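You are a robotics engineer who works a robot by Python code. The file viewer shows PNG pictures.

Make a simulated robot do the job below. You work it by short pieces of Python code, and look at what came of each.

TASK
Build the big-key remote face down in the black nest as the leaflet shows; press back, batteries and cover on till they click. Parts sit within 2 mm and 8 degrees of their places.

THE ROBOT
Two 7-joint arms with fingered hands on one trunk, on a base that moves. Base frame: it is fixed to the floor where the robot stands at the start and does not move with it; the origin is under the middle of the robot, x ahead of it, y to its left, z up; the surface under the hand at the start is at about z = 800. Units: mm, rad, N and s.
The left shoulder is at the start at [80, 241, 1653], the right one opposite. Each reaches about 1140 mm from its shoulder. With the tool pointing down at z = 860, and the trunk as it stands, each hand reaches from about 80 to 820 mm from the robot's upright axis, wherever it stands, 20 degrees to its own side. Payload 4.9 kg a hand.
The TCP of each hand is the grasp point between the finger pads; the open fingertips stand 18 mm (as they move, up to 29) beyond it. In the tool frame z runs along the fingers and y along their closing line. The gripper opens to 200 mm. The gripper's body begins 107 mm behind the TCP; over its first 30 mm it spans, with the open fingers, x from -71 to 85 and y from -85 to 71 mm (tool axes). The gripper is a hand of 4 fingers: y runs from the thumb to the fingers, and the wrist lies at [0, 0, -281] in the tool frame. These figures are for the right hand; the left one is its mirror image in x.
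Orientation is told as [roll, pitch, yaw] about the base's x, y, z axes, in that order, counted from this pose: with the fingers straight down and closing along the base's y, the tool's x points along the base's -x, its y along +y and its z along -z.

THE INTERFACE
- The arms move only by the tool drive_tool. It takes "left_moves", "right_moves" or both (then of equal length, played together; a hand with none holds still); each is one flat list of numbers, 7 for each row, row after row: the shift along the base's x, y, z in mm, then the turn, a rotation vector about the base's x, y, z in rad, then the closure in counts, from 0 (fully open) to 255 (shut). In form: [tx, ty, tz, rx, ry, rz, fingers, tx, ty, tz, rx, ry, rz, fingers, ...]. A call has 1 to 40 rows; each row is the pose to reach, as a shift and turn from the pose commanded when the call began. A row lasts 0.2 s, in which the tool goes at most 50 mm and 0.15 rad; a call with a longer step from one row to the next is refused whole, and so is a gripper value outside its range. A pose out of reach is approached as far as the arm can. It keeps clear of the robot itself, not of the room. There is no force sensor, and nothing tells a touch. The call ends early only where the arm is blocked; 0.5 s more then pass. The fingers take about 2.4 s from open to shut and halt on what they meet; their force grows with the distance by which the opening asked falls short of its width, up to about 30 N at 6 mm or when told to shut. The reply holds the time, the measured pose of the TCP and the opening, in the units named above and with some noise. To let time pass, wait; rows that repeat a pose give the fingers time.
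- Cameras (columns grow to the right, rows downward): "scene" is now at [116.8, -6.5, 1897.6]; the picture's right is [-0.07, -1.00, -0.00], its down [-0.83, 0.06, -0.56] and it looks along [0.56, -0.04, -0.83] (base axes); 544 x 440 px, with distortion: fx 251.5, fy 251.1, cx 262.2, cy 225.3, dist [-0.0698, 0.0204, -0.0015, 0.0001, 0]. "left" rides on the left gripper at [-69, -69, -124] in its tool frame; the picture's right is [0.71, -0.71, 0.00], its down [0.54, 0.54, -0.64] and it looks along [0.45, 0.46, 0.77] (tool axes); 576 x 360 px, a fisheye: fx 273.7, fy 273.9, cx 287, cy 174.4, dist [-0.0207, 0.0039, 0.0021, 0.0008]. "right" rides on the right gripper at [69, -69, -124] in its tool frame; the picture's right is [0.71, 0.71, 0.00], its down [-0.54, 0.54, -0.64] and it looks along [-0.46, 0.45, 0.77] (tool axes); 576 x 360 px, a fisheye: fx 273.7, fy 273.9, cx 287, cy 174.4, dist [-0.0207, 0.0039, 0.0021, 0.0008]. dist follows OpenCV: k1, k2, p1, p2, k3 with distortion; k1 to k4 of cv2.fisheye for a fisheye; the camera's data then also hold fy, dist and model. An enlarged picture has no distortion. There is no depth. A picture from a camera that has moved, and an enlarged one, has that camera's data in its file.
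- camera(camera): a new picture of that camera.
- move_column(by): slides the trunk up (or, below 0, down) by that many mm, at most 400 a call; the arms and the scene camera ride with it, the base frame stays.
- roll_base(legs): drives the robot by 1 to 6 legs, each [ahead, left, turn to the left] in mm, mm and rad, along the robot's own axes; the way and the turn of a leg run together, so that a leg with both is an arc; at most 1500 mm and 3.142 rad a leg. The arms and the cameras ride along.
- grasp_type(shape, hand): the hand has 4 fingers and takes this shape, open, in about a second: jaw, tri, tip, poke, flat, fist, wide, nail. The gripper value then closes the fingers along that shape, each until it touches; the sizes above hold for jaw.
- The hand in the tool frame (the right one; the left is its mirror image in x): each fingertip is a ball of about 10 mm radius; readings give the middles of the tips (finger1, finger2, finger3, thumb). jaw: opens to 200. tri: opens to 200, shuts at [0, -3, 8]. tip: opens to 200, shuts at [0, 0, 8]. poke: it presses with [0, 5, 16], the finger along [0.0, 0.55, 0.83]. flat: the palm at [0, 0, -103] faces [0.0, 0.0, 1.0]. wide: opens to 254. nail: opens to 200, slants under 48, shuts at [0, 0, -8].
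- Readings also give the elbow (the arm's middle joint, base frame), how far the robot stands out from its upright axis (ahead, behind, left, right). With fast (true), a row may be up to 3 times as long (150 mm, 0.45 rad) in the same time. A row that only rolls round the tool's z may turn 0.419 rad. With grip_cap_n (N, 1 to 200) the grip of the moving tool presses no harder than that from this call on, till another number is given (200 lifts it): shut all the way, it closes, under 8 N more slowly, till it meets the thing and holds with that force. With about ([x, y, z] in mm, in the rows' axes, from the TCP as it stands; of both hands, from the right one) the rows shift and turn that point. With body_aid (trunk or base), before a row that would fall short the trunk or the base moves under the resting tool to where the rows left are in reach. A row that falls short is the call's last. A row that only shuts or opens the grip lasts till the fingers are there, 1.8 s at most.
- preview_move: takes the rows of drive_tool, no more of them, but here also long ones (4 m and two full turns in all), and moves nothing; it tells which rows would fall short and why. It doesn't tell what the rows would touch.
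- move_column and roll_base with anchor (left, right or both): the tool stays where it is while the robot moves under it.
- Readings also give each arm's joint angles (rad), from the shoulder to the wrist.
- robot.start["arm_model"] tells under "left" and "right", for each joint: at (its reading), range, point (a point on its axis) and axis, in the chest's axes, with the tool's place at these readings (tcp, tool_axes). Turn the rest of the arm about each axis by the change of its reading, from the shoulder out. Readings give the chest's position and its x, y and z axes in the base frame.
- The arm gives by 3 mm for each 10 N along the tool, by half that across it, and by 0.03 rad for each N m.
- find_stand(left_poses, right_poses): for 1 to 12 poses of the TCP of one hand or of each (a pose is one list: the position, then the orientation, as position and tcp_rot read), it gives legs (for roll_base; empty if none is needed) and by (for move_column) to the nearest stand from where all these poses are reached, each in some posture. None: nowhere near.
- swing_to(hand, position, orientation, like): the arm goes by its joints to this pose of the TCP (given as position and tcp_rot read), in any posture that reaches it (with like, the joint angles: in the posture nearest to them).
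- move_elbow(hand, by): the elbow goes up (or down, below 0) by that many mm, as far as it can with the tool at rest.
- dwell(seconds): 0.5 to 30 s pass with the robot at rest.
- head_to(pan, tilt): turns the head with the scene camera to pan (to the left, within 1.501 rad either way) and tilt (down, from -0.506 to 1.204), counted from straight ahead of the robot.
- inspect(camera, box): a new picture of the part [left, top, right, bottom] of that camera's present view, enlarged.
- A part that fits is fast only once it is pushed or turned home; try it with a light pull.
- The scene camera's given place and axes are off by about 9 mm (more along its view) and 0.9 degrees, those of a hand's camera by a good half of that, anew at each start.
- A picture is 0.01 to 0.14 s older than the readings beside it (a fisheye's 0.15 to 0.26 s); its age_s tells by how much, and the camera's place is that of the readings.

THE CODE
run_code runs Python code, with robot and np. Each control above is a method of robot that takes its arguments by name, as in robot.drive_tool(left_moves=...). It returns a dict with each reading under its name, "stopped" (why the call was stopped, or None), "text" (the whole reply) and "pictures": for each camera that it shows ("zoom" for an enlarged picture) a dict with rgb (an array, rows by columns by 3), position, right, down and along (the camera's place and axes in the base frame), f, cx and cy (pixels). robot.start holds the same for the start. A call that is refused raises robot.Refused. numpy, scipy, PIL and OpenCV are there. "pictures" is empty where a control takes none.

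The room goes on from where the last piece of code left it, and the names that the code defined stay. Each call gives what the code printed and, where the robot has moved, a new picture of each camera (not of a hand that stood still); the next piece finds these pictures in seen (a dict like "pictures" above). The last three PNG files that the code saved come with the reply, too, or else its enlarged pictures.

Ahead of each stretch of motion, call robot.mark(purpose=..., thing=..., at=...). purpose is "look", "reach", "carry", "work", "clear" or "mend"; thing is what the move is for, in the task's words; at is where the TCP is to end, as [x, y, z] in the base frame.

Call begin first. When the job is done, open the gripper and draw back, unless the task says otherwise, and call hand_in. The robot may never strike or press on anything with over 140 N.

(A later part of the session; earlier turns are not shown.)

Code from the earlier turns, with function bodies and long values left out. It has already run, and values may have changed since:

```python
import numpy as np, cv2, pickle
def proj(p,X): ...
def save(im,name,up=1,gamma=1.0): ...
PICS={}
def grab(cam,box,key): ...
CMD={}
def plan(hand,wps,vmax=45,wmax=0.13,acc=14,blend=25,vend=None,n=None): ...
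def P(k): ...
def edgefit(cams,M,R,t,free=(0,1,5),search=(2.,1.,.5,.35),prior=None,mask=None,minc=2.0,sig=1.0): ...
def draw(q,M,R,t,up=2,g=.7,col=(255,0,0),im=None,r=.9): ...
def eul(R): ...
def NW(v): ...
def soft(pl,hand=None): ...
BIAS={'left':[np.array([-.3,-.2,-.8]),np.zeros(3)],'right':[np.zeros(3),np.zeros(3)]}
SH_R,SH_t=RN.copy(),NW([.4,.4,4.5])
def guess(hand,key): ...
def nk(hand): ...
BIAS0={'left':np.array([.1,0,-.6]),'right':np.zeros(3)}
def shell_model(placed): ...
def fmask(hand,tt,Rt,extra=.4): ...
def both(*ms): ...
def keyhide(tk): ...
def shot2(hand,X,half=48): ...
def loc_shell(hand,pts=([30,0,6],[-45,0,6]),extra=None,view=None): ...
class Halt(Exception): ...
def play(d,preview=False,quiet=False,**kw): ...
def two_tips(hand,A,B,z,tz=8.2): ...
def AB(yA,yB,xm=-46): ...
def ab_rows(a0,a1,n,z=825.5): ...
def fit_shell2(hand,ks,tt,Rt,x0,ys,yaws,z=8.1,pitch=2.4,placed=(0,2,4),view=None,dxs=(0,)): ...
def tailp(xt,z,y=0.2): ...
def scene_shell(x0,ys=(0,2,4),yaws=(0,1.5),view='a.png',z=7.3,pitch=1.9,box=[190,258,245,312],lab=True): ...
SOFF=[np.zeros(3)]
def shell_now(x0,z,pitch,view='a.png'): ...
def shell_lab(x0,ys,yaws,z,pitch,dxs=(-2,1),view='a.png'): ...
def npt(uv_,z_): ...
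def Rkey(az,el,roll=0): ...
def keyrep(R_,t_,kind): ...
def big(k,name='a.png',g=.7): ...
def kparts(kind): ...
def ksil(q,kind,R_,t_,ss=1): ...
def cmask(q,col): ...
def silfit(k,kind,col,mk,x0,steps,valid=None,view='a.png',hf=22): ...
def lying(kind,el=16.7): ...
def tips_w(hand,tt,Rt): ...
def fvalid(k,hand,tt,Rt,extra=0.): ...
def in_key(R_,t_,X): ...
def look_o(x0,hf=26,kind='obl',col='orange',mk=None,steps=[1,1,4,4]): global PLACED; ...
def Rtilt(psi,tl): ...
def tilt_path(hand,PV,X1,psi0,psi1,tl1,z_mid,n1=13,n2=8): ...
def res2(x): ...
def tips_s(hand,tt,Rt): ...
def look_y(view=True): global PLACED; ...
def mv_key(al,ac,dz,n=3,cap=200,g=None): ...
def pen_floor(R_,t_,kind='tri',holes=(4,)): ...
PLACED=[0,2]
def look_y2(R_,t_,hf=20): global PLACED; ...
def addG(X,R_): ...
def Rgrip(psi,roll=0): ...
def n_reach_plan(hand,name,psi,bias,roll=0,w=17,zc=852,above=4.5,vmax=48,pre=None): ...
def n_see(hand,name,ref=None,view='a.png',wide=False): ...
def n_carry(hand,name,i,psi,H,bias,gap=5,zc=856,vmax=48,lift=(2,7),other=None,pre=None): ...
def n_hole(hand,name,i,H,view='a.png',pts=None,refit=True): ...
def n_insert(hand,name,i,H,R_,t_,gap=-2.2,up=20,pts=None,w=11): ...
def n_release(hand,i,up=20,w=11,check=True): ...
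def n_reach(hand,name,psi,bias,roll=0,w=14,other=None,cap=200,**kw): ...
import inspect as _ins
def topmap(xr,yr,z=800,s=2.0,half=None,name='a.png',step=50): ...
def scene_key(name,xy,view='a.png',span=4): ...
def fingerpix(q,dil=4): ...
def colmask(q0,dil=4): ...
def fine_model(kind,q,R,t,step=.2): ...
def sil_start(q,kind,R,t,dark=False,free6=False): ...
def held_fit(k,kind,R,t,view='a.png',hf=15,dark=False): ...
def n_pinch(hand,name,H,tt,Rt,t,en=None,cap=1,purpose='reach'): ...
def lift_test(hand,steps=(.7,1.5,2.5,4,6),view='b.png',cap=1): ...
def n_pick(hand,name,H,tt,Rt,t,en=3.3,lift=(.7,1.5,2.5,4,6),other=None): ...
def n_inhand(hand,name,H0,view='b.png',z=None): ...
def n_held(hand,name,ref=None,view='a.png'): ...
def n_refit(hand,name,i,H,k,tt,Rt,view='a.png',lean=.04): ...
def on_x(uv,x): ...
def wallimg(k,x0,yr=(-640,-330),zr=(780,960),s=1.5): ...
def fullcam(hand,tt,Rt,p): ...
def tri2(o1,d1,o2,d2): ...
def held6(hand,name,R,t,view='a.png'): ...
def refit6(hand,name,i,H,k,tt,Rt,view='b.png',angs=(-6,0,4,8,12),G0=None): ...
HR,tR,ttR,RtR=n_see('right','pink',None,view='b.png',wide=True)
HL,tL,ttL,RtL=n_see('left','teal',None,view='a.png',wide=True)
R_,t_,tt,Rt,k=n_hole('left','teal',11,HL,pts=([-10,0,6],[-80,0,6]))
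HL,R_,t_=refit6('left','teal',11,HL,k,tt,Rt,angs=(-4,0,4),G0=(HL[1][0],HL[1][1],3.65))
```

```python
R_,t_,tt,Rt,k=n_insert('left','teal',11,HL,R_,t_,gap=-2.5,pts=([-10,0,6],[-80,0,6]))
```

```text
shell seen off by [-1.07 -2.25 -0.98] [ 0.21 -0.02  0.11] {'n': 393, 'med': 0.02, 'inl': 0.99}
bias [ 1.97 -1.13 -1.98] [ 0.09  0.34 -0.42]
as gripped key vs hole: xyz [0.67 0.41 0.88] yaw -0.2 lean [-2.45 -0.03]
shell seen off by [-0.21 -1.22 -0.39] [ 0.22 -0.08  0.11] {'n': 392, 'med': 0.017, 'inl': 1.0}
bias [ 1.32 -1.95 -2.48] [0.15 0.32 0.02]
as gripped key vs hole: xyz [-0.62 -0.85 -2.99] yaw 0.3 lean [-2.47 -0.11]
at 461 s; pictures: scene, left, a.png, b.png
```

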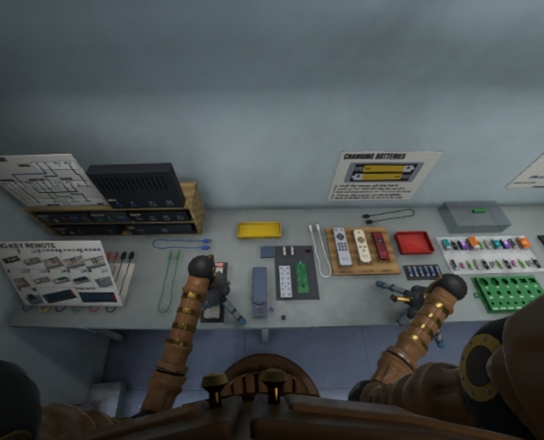

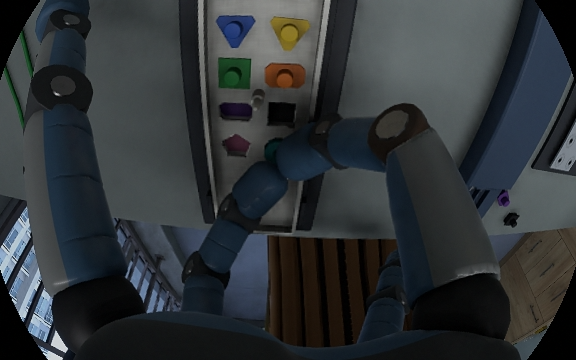

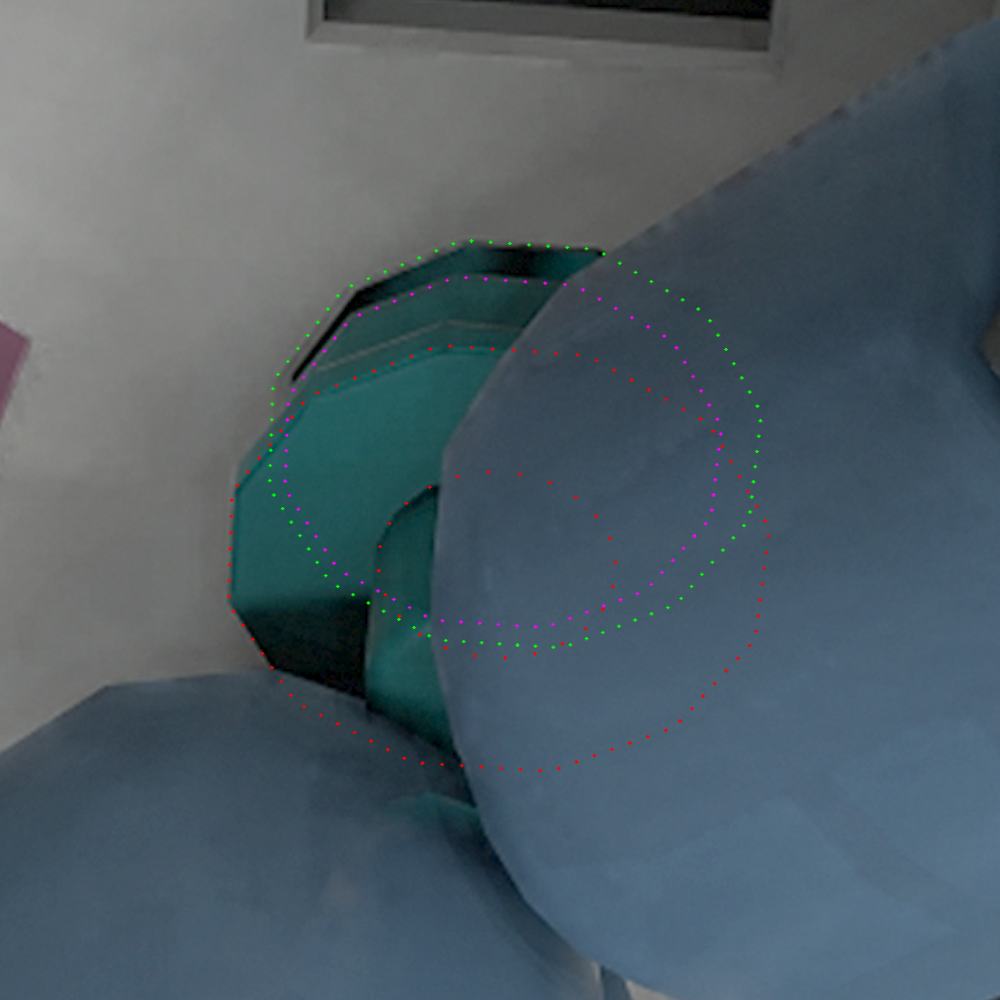

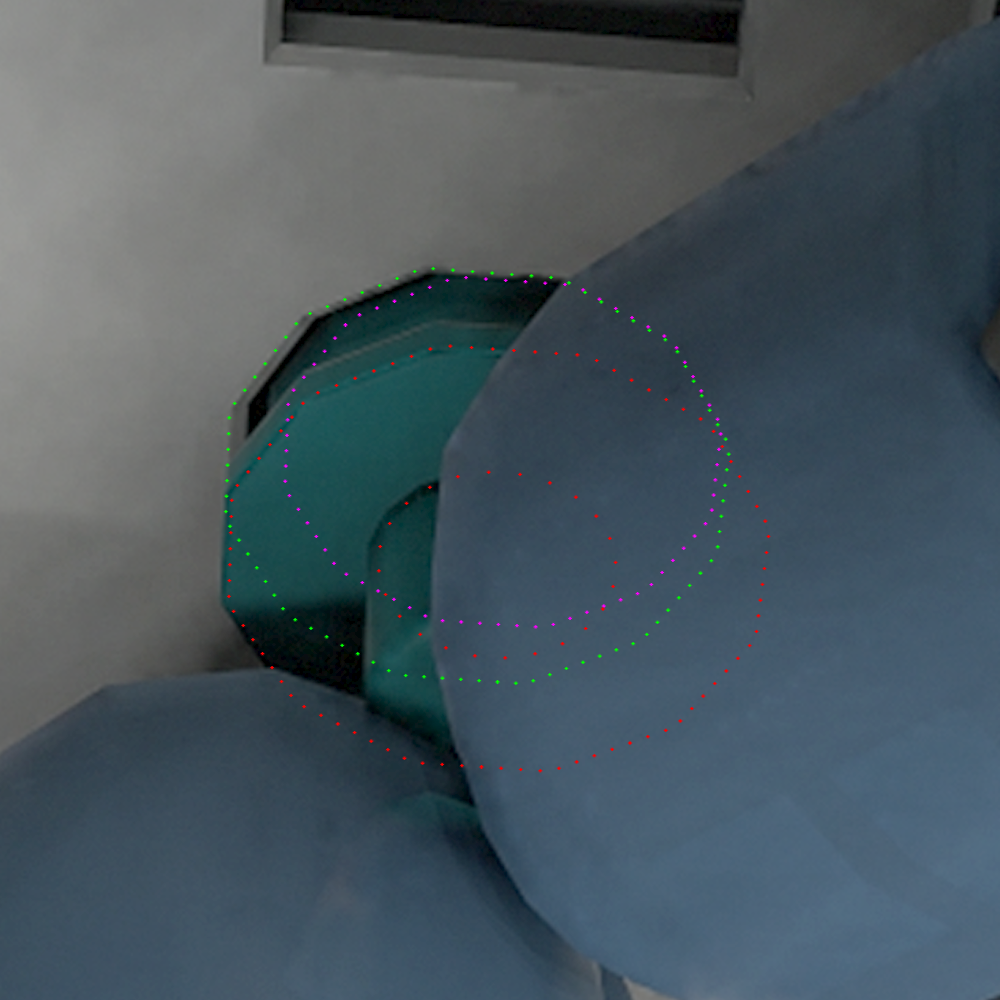

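```python
CMD['left'][0]=CMD['left'][0]+0; n_release('left',11)
HR=n_pick('right','pink',HR,ttR,RtR,tR,en=3.6)
```

```text
shell seen off by [ 0.13 -1.74  2.28] [ 0.2  -0.03  0.1 ] {'n': 428, 'med': 0.02, 'inl': 1.0}
bias [ 0.73 -1.42 -5.28] [0.15 0.33 0.03]
teal {'n': 172, 'med': 0.033, 'inl': 0.96} key vs hole: xyz [-0.41 -0.19 -5.  ] yaw -0.9 lean [0. 0.]
teal {'n': 173, 'med': 0.042, 'inl': 0.94} key vs hole: xyz [-0.39 -0.16 -5.  ] yaw -1.1 lean [0. 0.]
centring by [-0.64  1.83 -7.57]
right t 465.7 pos [ 709.3 -553.   812.5] err [-0.03 -0.02 -1.38] rpy [   0.06   -0.23 -147.99] rerr [-0.17  0.16  0.01] w 1.0 q [0.476, -0.126, 0.408, 1.737, 0.045, -1.621, 0.134] chestz 1563.2
  tips [[143.9, 0.4, -10.9], [0.4, 9.8, -8.3], [-140.1, 0.1, -8.6], [0.5, -10.1, -8.0]]
silhouette [-1.68 -1.04 -1.42] cost 0.6
edges [-0.22 -0.13  0.  ] 1.0 {'n': 161, 'med': 0.025, 'inl': 1.0}
pink in tool [-2.23  1.79 14.61] yaw 64.3 z 798.3
right t 467.0 pos [ 709.9 -551.7  818.2] err [ 0.57  1.28 -1.68] rpy [   0.06   -0.23 -147.99] rerr [-0.17  0.16  0.01] w 1.0 q [0.476, -0.129, 0.408, 1.754, 0.047, -1.635, 0.136] chestz 1563.2
  tips [[141.2, -0.2, -8.7], [0.4, 9.8, -8.3], [-138.0, 0.6, -5.9], [0.5, -10.1, -8.0]]
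silhouette [ 0.01 -0.04 -1.  ] cost 0.4
edges [-0.05 -0.27  0.  ] 1.0 {'n': 156, 'med': 0.034, 'inl': 0.97}
pink lifted, in tool [-2.43  2.03 14.6 ] turned [-0.  0. -0.]
at 467 s; pictures: scene, right, left, c.png, a.png, b.png
```

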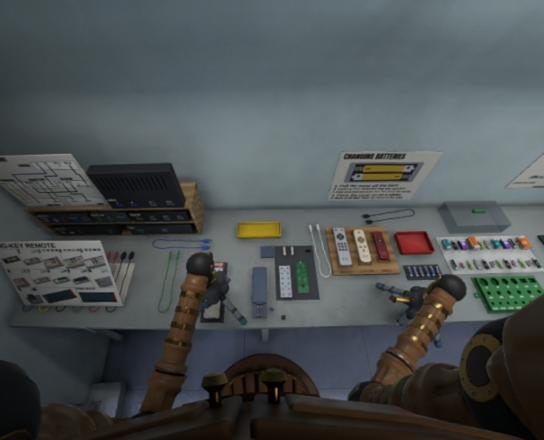

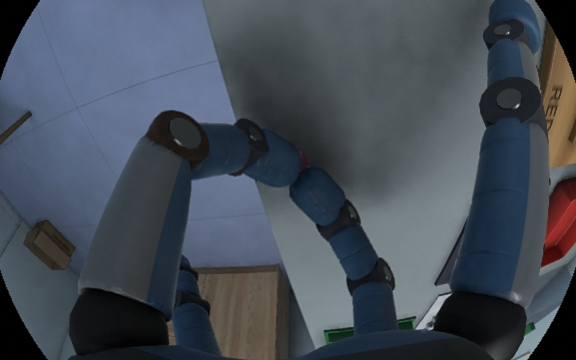

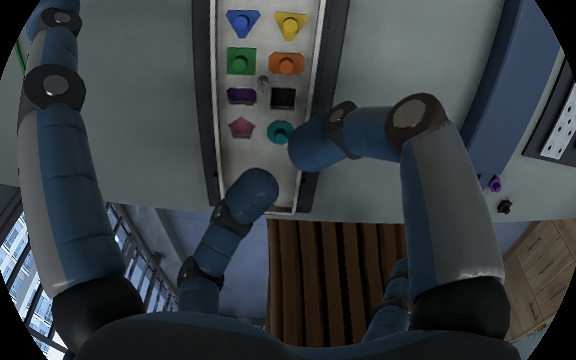

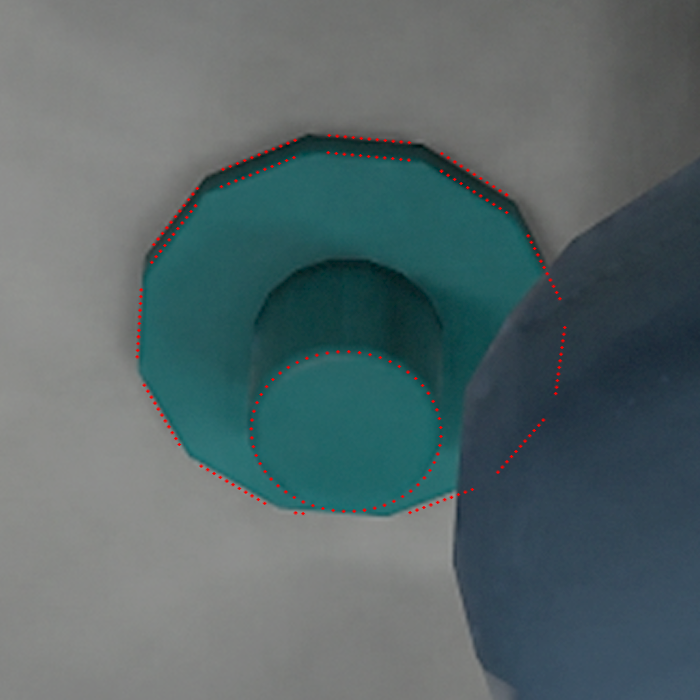

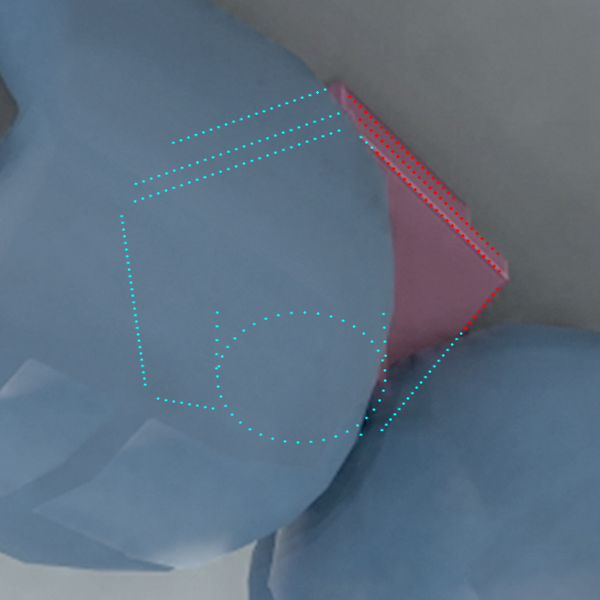

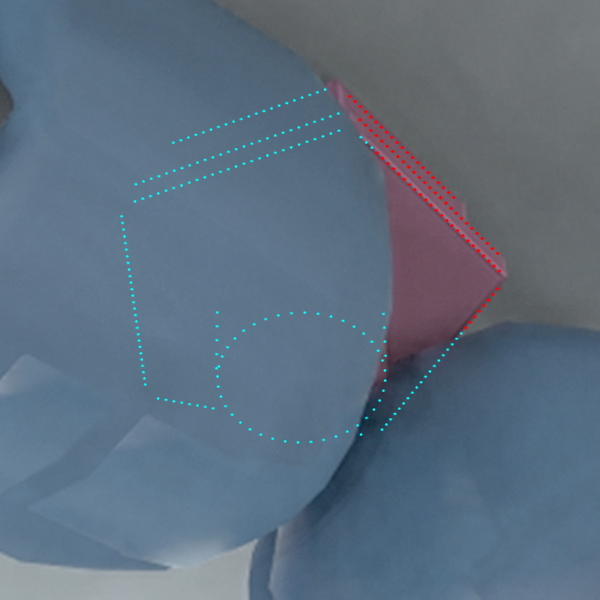

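```python
p0,Rc,g=CMD['left']; plL=soft(plan('left',[(np.r_[p0[:2]+[-2,14],872],None,g),(np.array([790,490,880.]),None,g)],vmax=42,acc=18,blend=22),'left')
n_carry('right','pink',10,-141,HR,(0,5.2,0),zc=868,lift=(4,),gap=6,other={'left':plL})
R_,t_,tt,Rt,k=n_hole('right','pink',10,HR,pts=([10,0,6],[-70,0,6]))
HR,R_,t_=refit6('right','pink',10,HR,k,tt,Rt,angs=(-4,0,4),G0=(HR[1][0],HR[1][1],4.4))
```

```text
to [828.98 202.34 836.54] [   0.      0.   -143.67]
right t 473.0 pos [829.3 205.  835.5] err [ 0.32  2.66 -1.04] rpy [   0.     -0.17 -143.81] rerr [-0.1   0.14 -0.15] w 1.3 q [-0.309, 0.29, -0.74, 1.395, 0.192, -1.609, 1.977] chestz 1562.4
  tips [[141.2, -0.2, -8.7], [0.4, 9.8, -8.3], [-138.0, 0.6, -5.9], [0.5, -10.1, -8.0]]
left t 473.0 pos [789.5 486.8 875.5] err [-0.5 -3.2 -4.5] rpy [ 0.23  0.   46.52] rerr [0.16 0.17 0.05] w 16.6 q [-0.079, -0.176, 0.599, 1.92, 0.096, -1.77, 1.888] chestz 1562.4
  tips [[-144.2, 0.0, -10.8], [0.1, 18.4, -8.2], [145.8, -0.1, -12.3], [0.3, -17.6, -8.0]]
23 rows
shell seen off by [-1.06 -1.44 -2.44] [-1.    0.07  0.08] {'n': 273, 'med': 0.02, 'inl': 0.98}
bias [1.74 7.27 2.31] [ 0.89  0.03 -0.22]
as gripped key vs hole: xyz [1.59 2.39 8.26] yaw -0.2 lean [-0.12 -1.09]
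{'n': 302, 'med': 0.018, 'inl': 0.97} G [-2.2   1.86  4.38] key vs hole: xyz [1.28 2.94 8.31] yaw -2.7 lean [ 2.2  -2.41]
{'n': 305, 'med': 0.018, 'inl': 0.96} G [-2.2   1.86  4.38] key vs hole: xyz [1.28 2.92 8.3 ] yaw -2.7 lean [ 2.18 -2.3 ]
{'n': 301, 'med': 0.016, 'inl': 0.97} G [-2.2   1.83  4.38] key vs hole: xyz [1.28 2.92 8.3 ] yaw -2.7 lean [ 2.08 -2.22]
{'n': 301, 'med': 0.014, 'inl': 0.97} G [-2.2   1.86  4.38] key vs hole: xyz [1.27 2.93 8.31] yaw -2.8 lean [ 2.22 -2.39]
{'n': 301, 'med': 0.014, 'inl': 0.97} G [-2.19  1.82  4.35] key vs hole: xyz [1.28 2.94 8.33] yaw -2.7 lean [ 2.09 -2.17]
{'n': 300, 'med': 0.015, 'inl': 0.97} G [-2.2   1.85  4.39] key vs hole: xyz [1.28 2.92 8.29] yaw -2.7 lean [ 2.16 -2.29]
at 473 s; pictures: scene, right, left, a.png, b.png
```

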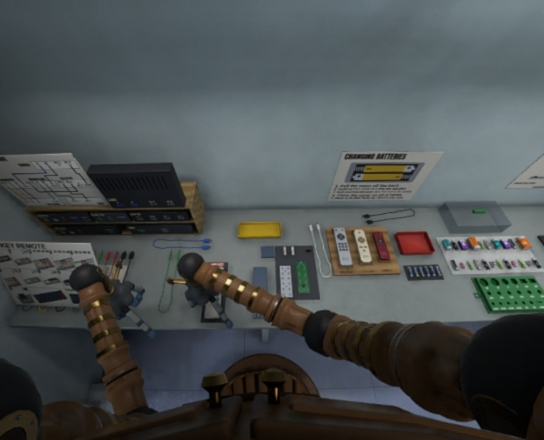

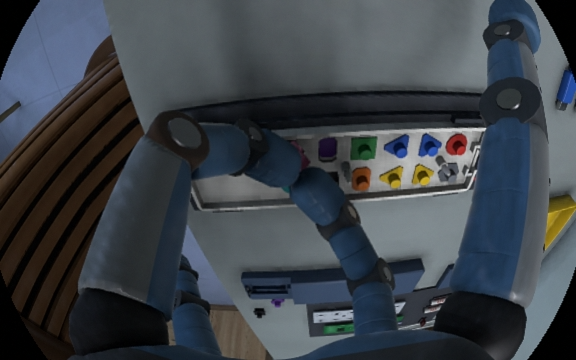

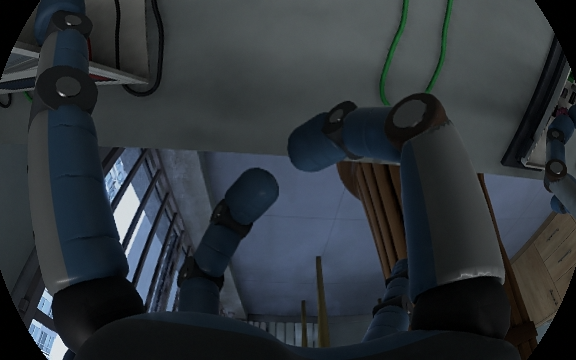

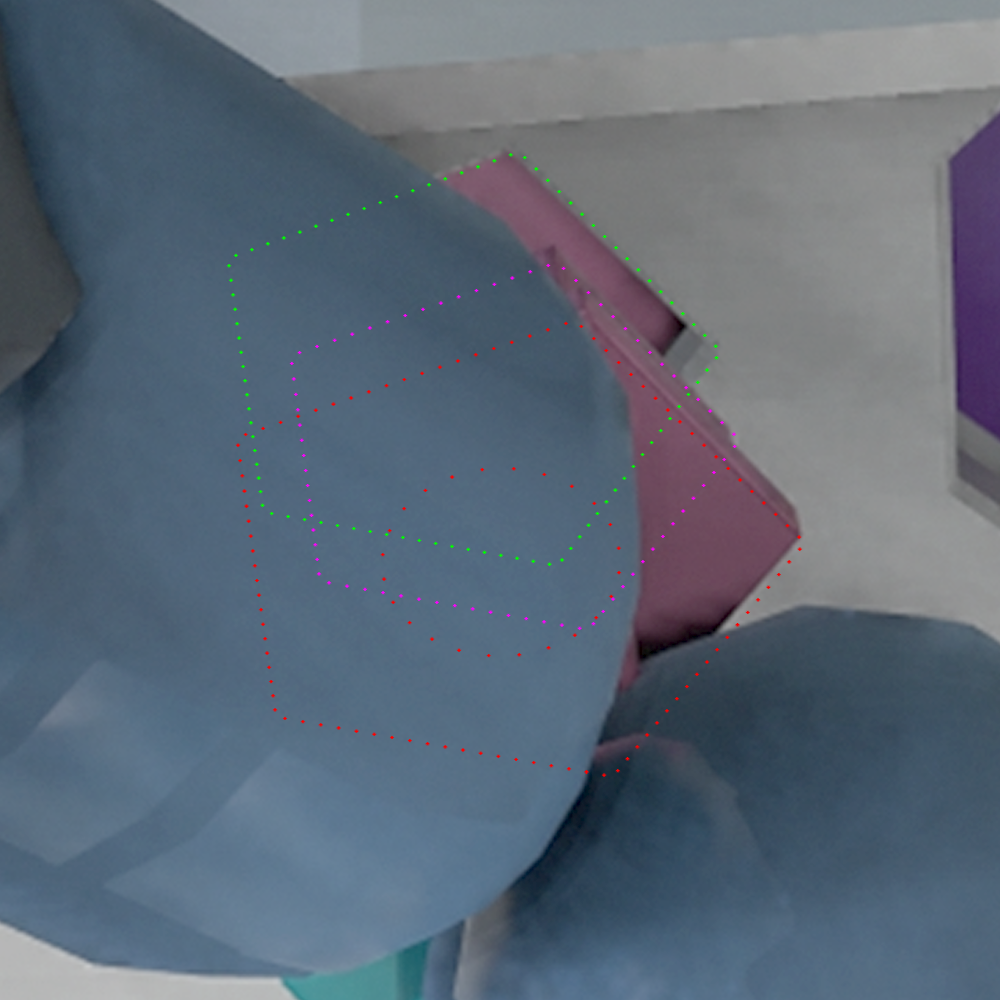

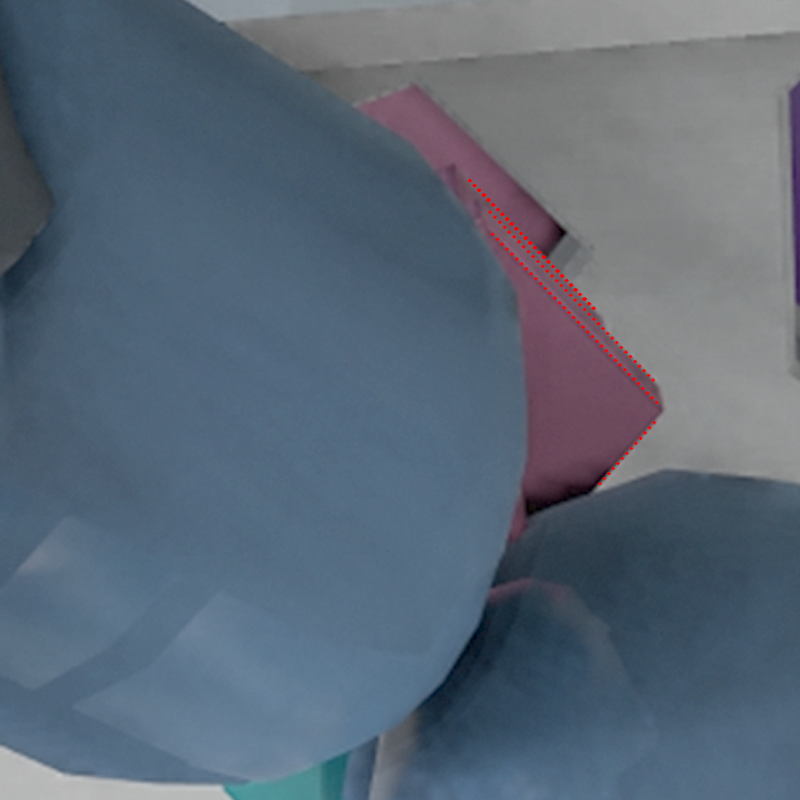

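```python
k1=nk('scene'); grab('scene',[0,215,170,350],k1); big(k1,'a.png')
old=[(k_,np.round(p_['position']).tolist(),round(p_['f'])) for k_,p_ in PICS.items() if p_.get('cam')=='scene' and p_['position'][0]>450 and 0<proj(p_,np.array([900,640,880.]))[0][0]<p_['rgb'].shape[1] and 0<proj(p_,np.array([900,640,880.]))[0][1]<p_['rgb'].shape[0]]; print(old)
k2=nk('left'); grab('left',[0,0,200,200],k2); big(k2,'b.png')
```

```text
[('s152', [502.0, 11.0, 1798.0], 845), ('s492', [502.0, 13.0, 1808.0], 800), ('s614', [502.0, 14.0, 1808.0], 735)]
at 473 s; pictures: a.png, b.png
```

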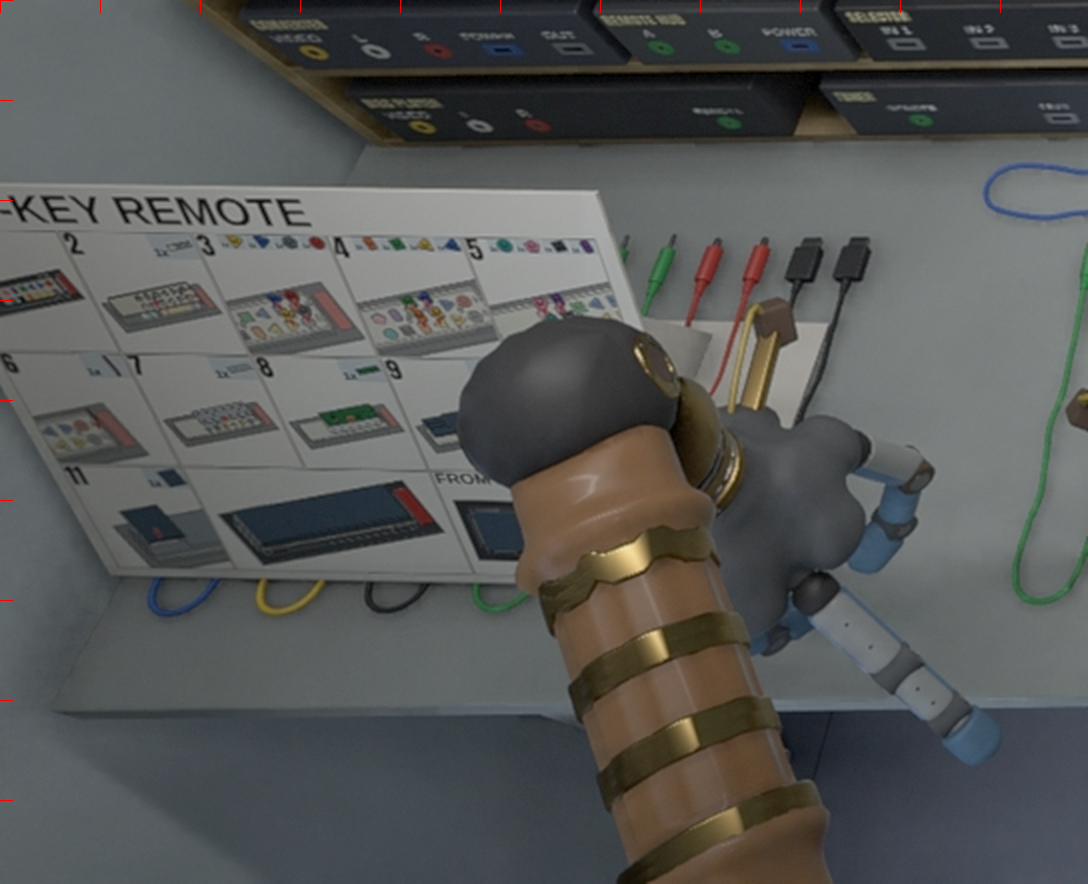

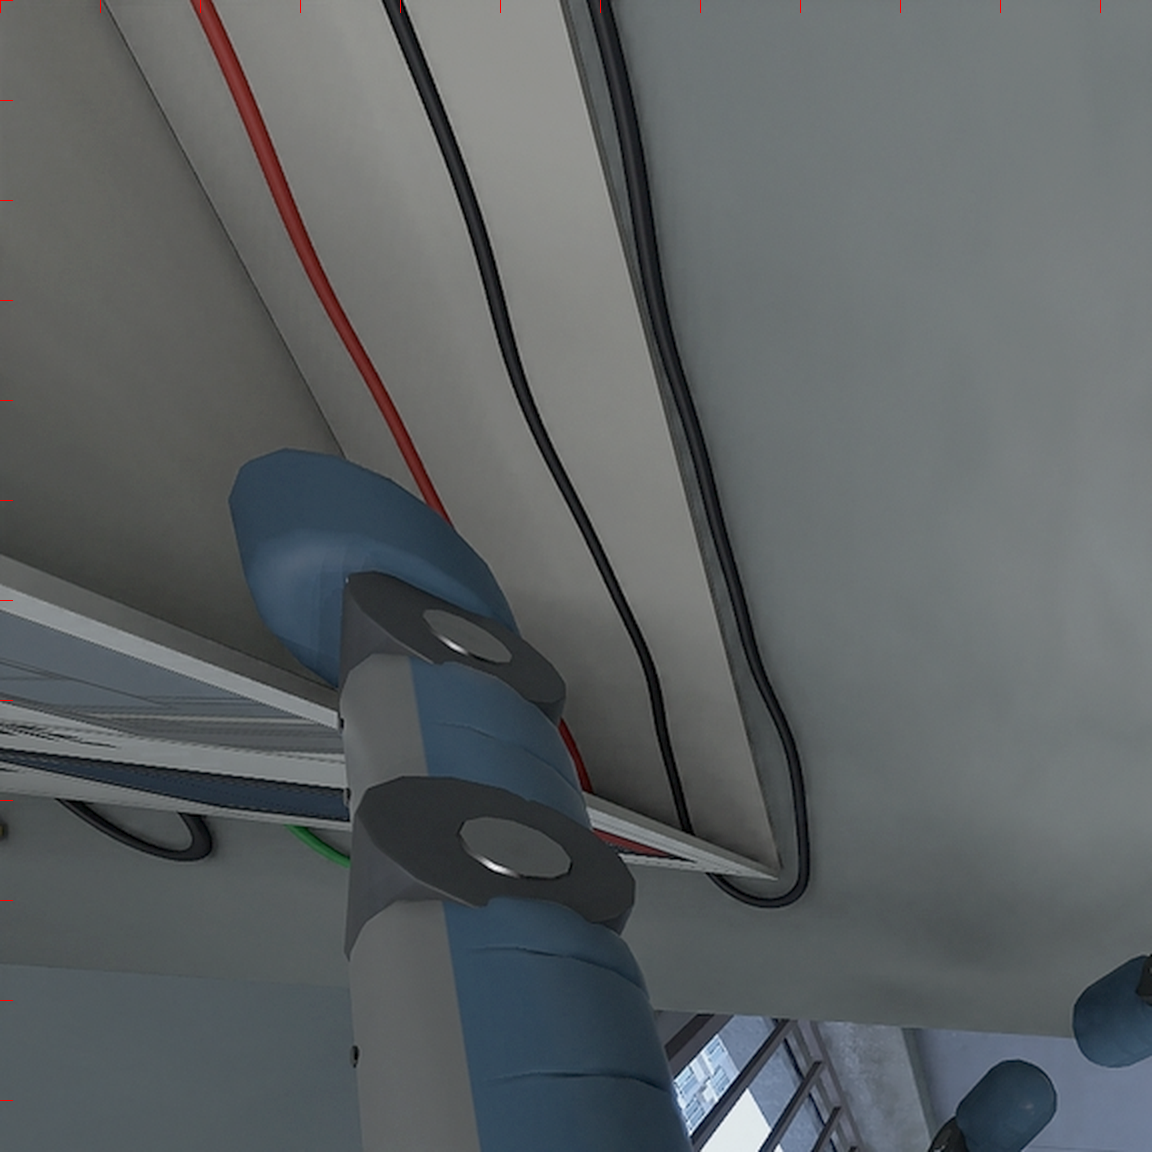

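```python
def planeimg(k,xr,yr,z=803,s=2.):
    q=P(k); xs=np.arange(xr[1],xr[0],-1/s); ys=np.arange(yr[1],yr[0],-1/s); X,Y=np.meshgrid(xs,ys,indexing='ij')
    uv=proj(q,np.stack([X.ravel(),Y.ravel(),np.full(X.size,z)],1)+SOFF[0]).reshape(*X.shape,2).astype(np.float32); im=np.ascontiguousarray((255*(cv2.remap(q['rgb'],uv[...,0],uv[...,1],cv2.INTER_CUBIC)/255.)**.7).astype(np.uint8))
    for x in range(int(np.ceil(xr[0]/50)*50),int(xr[1]),50):
        cv2.putText(im,str(x),(2,int((xr[1]-x)*s)+4),0,.42,(255,0,0),1)
        for y in range(int(np.ceil(yr[0]/50)*50),int(yr[1]),50): cv2.circle(im,(int((yr[1]-y)*s),int((xr[1]-x)*s)),1,(255,0,0),-1)
    for y in range(int(np.ceil(yr[0]/50)*50),int(yr[1]),50): cv2.putText(im,str(y),(int((yr[1]-y)*s)-14,12),0,.42,(255,0,0),1)
    return im
save(np.vstack([planeimg(k_,(780,1150),(480,1120),s=1.5) for k_ in ('s152',k1)]),'a.png')
for pts in (([10,0,6],[-70,0,6]),([45,0,6],[-20,0,6],[-100,0,6])):
    BIAS['right']=[np.array([0,5.2,0.]),np.zeros(3)]; tt,Rt=loc_shell('right',pts=pts,extra=keyhide(t_),view='b.png')
```

```text
shell seen off by [-1.05 -1.55 -2.57] [-1.07  0.09  0.07] {'n': 270, 'med': 0.019, 'inl': 0.98}
bias [1.72 7.34 2.46] [ 0.96  0.02 -0.21]
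shell seen off by [-1.02 -1.53 -2.56] [-1.07  0.03  0.13] {'n': 310, 'med': 0.022, 'inl': 0.98}
bias [1.73 7.38 2.5 ] [ 0.97  0.07 -0.28]
at 473 s; pictures: a.png
```

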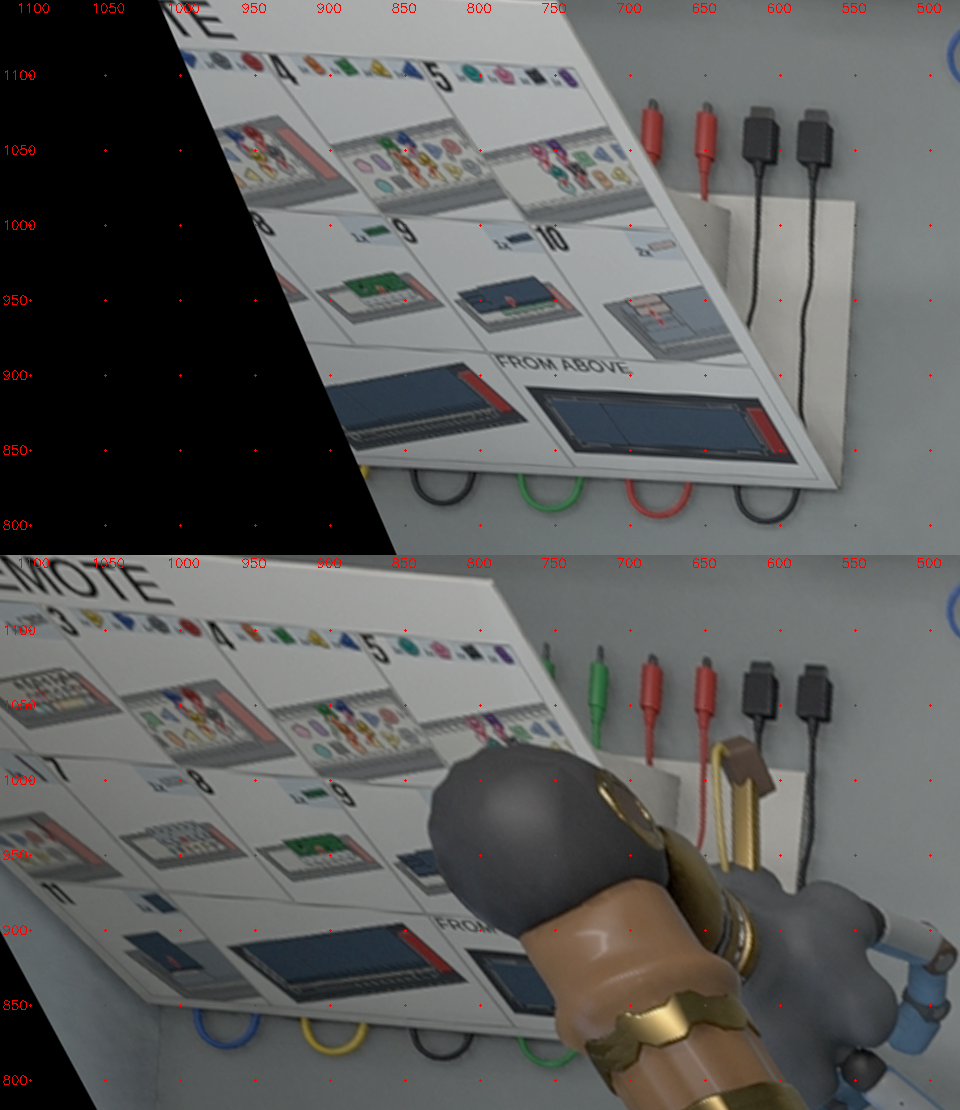

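```python
BIAS['right']=[np.array([0,5.2,0.]),np.zeros(3)]
ks=[shot2('right',NW(p_),85) for p_ in ([20,0,6],[-70,0,6])]; b0=BIAS0['right'].copy(); BIAS0['right']=BIAS['right'][0]*[1.8,1.8,1.2]; tt,Rt=guess('right',ks[0]); BIAS0['right']=b0
qs=[P(k_) for k_ in ks]; Ms=shell_model(PLACED); fm_=both(fmask('right',tt,Rt),keyhide(t_))
Ra,ta,ia=edgefit(qs,Ms,SH_R,SH_t,free=(0,1,2),search=(2,1),mask=fm_,minc=3); Ra,ta,ia=edgefit(qs,Ms,Ra,ta,free=(0,1,2,5),search=(1,.7,.35),mask=fm_,minc=3); print('no roll',ta-SH_t,eul(Ra@SH_R.T),ia)
Rb,tb_,ib=edgefit(qs,Ms,Ra,ta,free=range(6),search=(1,.7,.35),prior=np.array([2,2,2,.003,.003,.006]),mask=fm_,minc=3); print('free',tb_-SH_t,eul(Rb@SH_R.T),ib)
save(draw(qs[0],Ms,Ra,ta,up=2,r=.9),'a.png')
```

```text
no roll [-1.21  0.21 -0.54] [0.  0.  0.1] {'n': 266, 'med': 0.026, 'inl': 0.91}
free [-1.   -1.56 -2.59] [-1.08  0.1   0.05] {'n': 267, 'med': 0.023, 'inl': 0.96}
at 473 s; pictures: a.png
```

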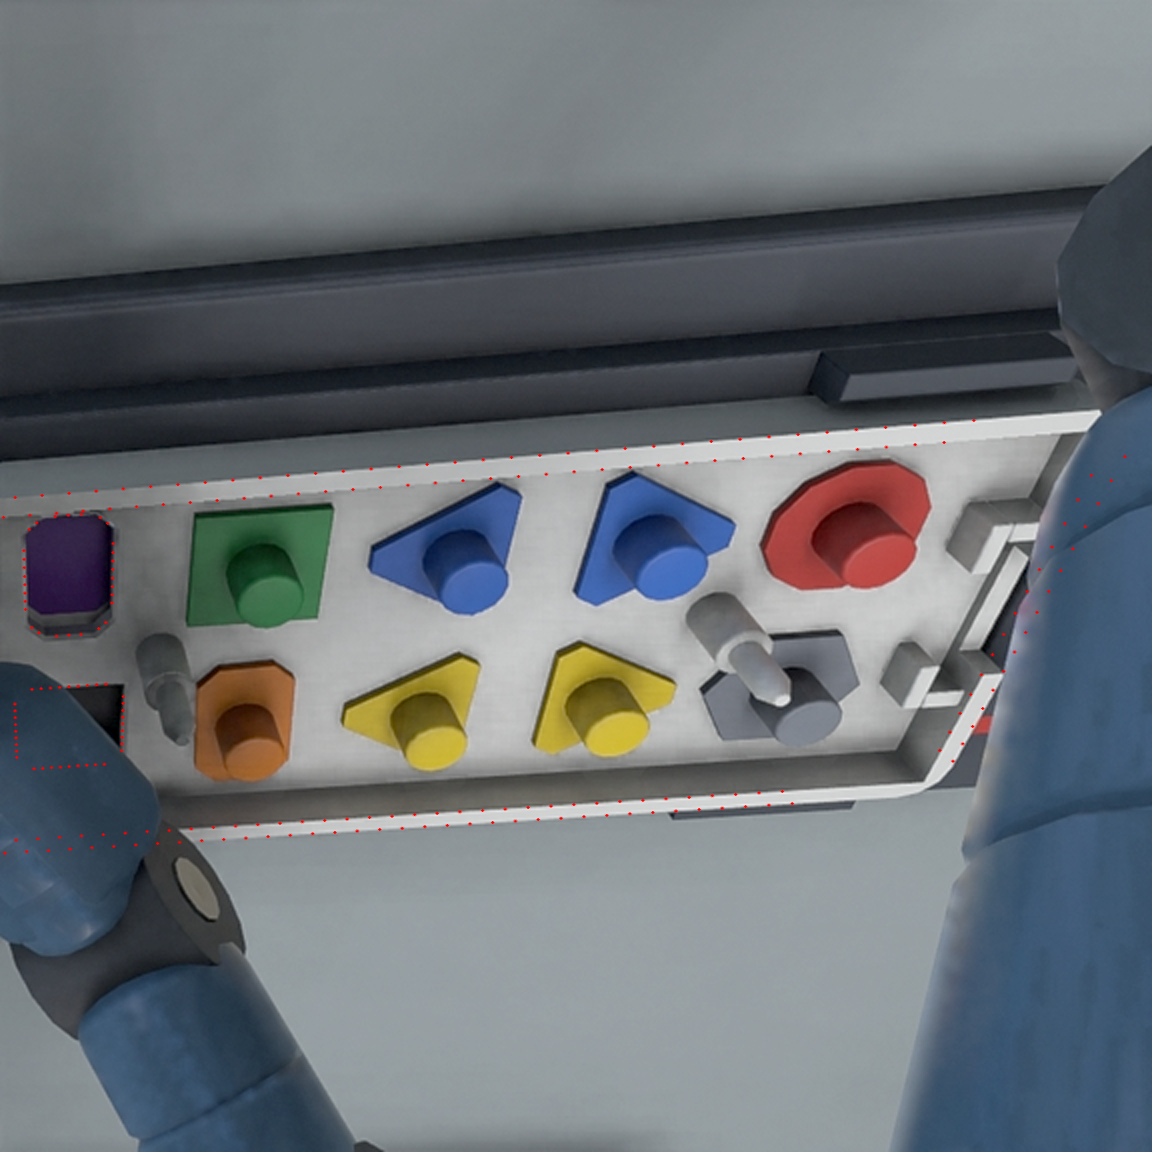

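```python
src=_ins.getsource(loc_shell).replace("np.array([2,2,2,.003,.003,.006])","np.array([2,2,2,.0004,.0008,.006])").replace("inf['inl']>.92 and inf['n']>420","inf['inl']>.9 and inf['n']>180"); exec(src)
BIAS['right']=[np.array([0,5.2,0.]),np.zeros(3)]
R_,t_,tt,Rt,k=n_hole('right','pink',10,HR,pts=([10,0,6],[-70,0,6]))
R_,t_,tt,Rt,k=n_insert('right','pink',10,HR,R_,t_,gap=-2.4,pts=([10,0,6],[-70,0,6]))
```

```text
shell seen off by [-1.23  0.2  -0.55] [-0.01  0.    0.1 ] {'n': 272, 'med': 0.028, 'inl': 0.94}
bias [1.94 6.08 0.12] [-0.1   0.1  -0.24]
as gripped key vs hole: xyz [1.54 1.51 6.16] yaw -2.7 lean [ 2.21 -1.41]
shell seen off by [ 1.    0.88 -0.3 ] [-0.01 -0.02  0.14] {'n': 270, 'med': 0.03, 'inl': 0.91}
bias [1.33 5.68 0.32] [-0.29  0.18 -0.2 ]
as gripped key vs hole: xyz [-0.61 -0.48  1.21] yaw 0.0 lean [ 2.36 -1.11]
shell seen off by [0.9  0.65 0.  ] [-0.01 -0.02 -0.11] {'n': 251, 'med': 0.031, 'inl': 0.93}
bias [0.35 5.54 0.77] [-0.23  0.14 -0.09]
as gripped key vs hole: xyz [-0.95 -0.18 -1.96] yaw 0.2 lean [ 2.32 -1.17]
at 475 s; pictures: scene, right, a.png, b.png
```

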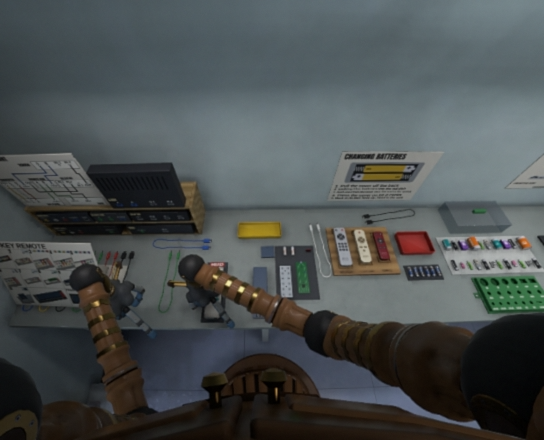

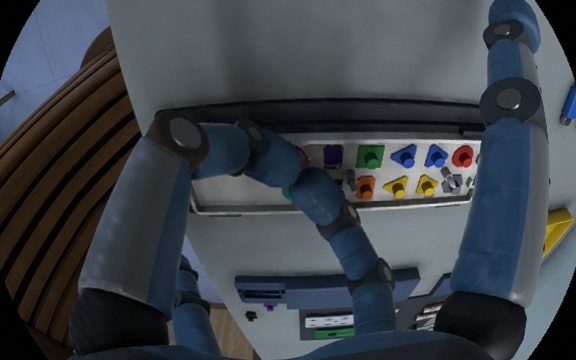

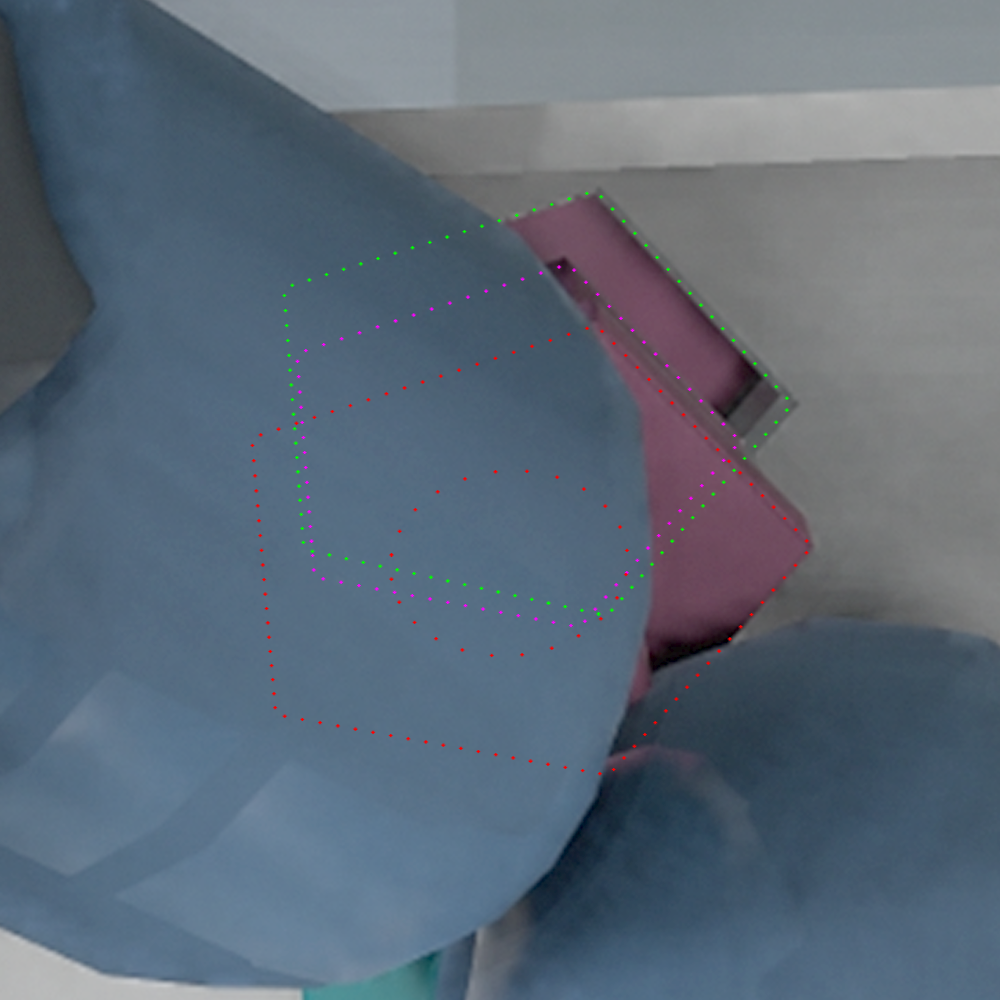

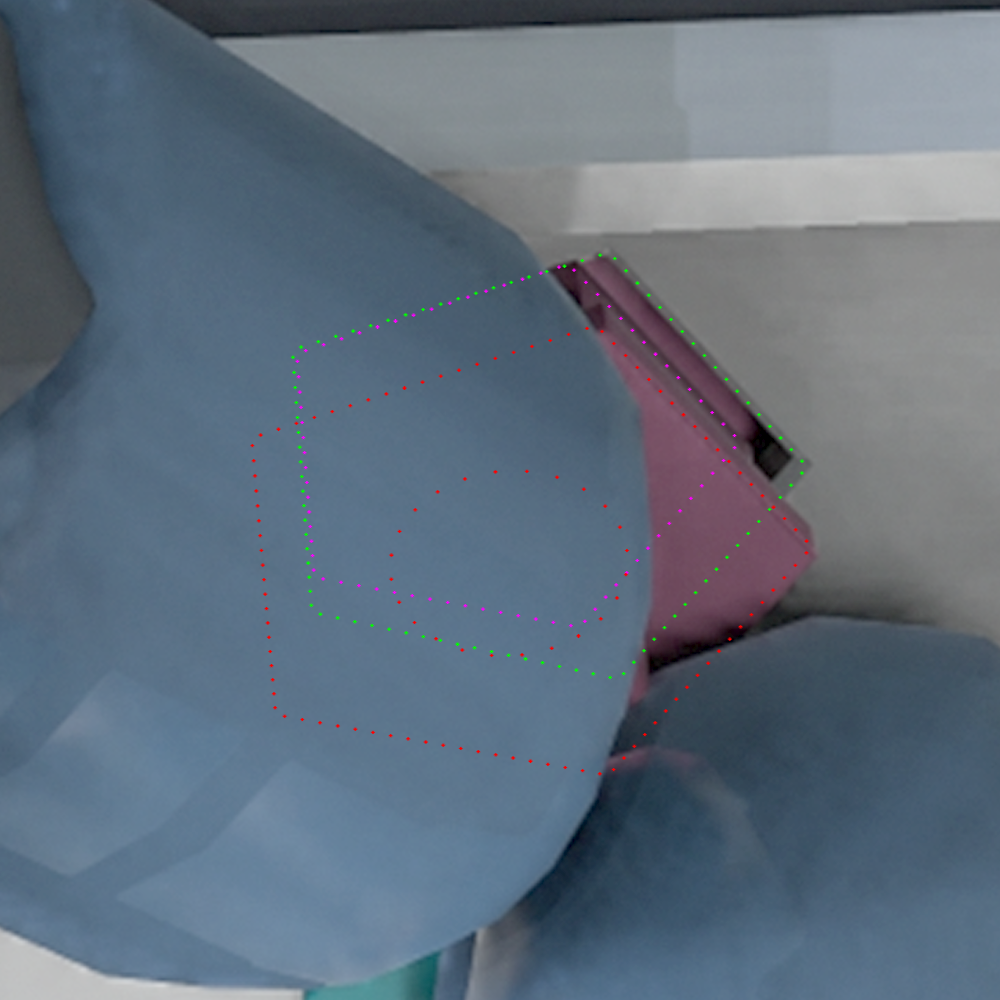

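```python
p0,Rc,g=CMD['right']; play({'right':[(p0+[1.1,0,0],Rc,255),(p0+[1.1,0,-.7],Rc,255)]},grip_cap_n=1,quiet=True)
R_,t_,tt,Rt,k=n_hole('right','pink',10,HR,pts=([10,0,6],[-70,0,6]))
```

```text
shell seen off by [0.04 1.5  0.4 ] [-0.01 -0.02  0.09] {'n': 242, 'med': 0.022, 'inl': 0.95}
bias [ 0.51  4.27 -0.09] [-0.25  0.21 -0.22]
as gripped key vs hole: xyz [ 0.35 -1.38 -3.52] yaw 0.0 lean [ 2.39 -1.15]
at 476 s; pictures: scene, a.png
```

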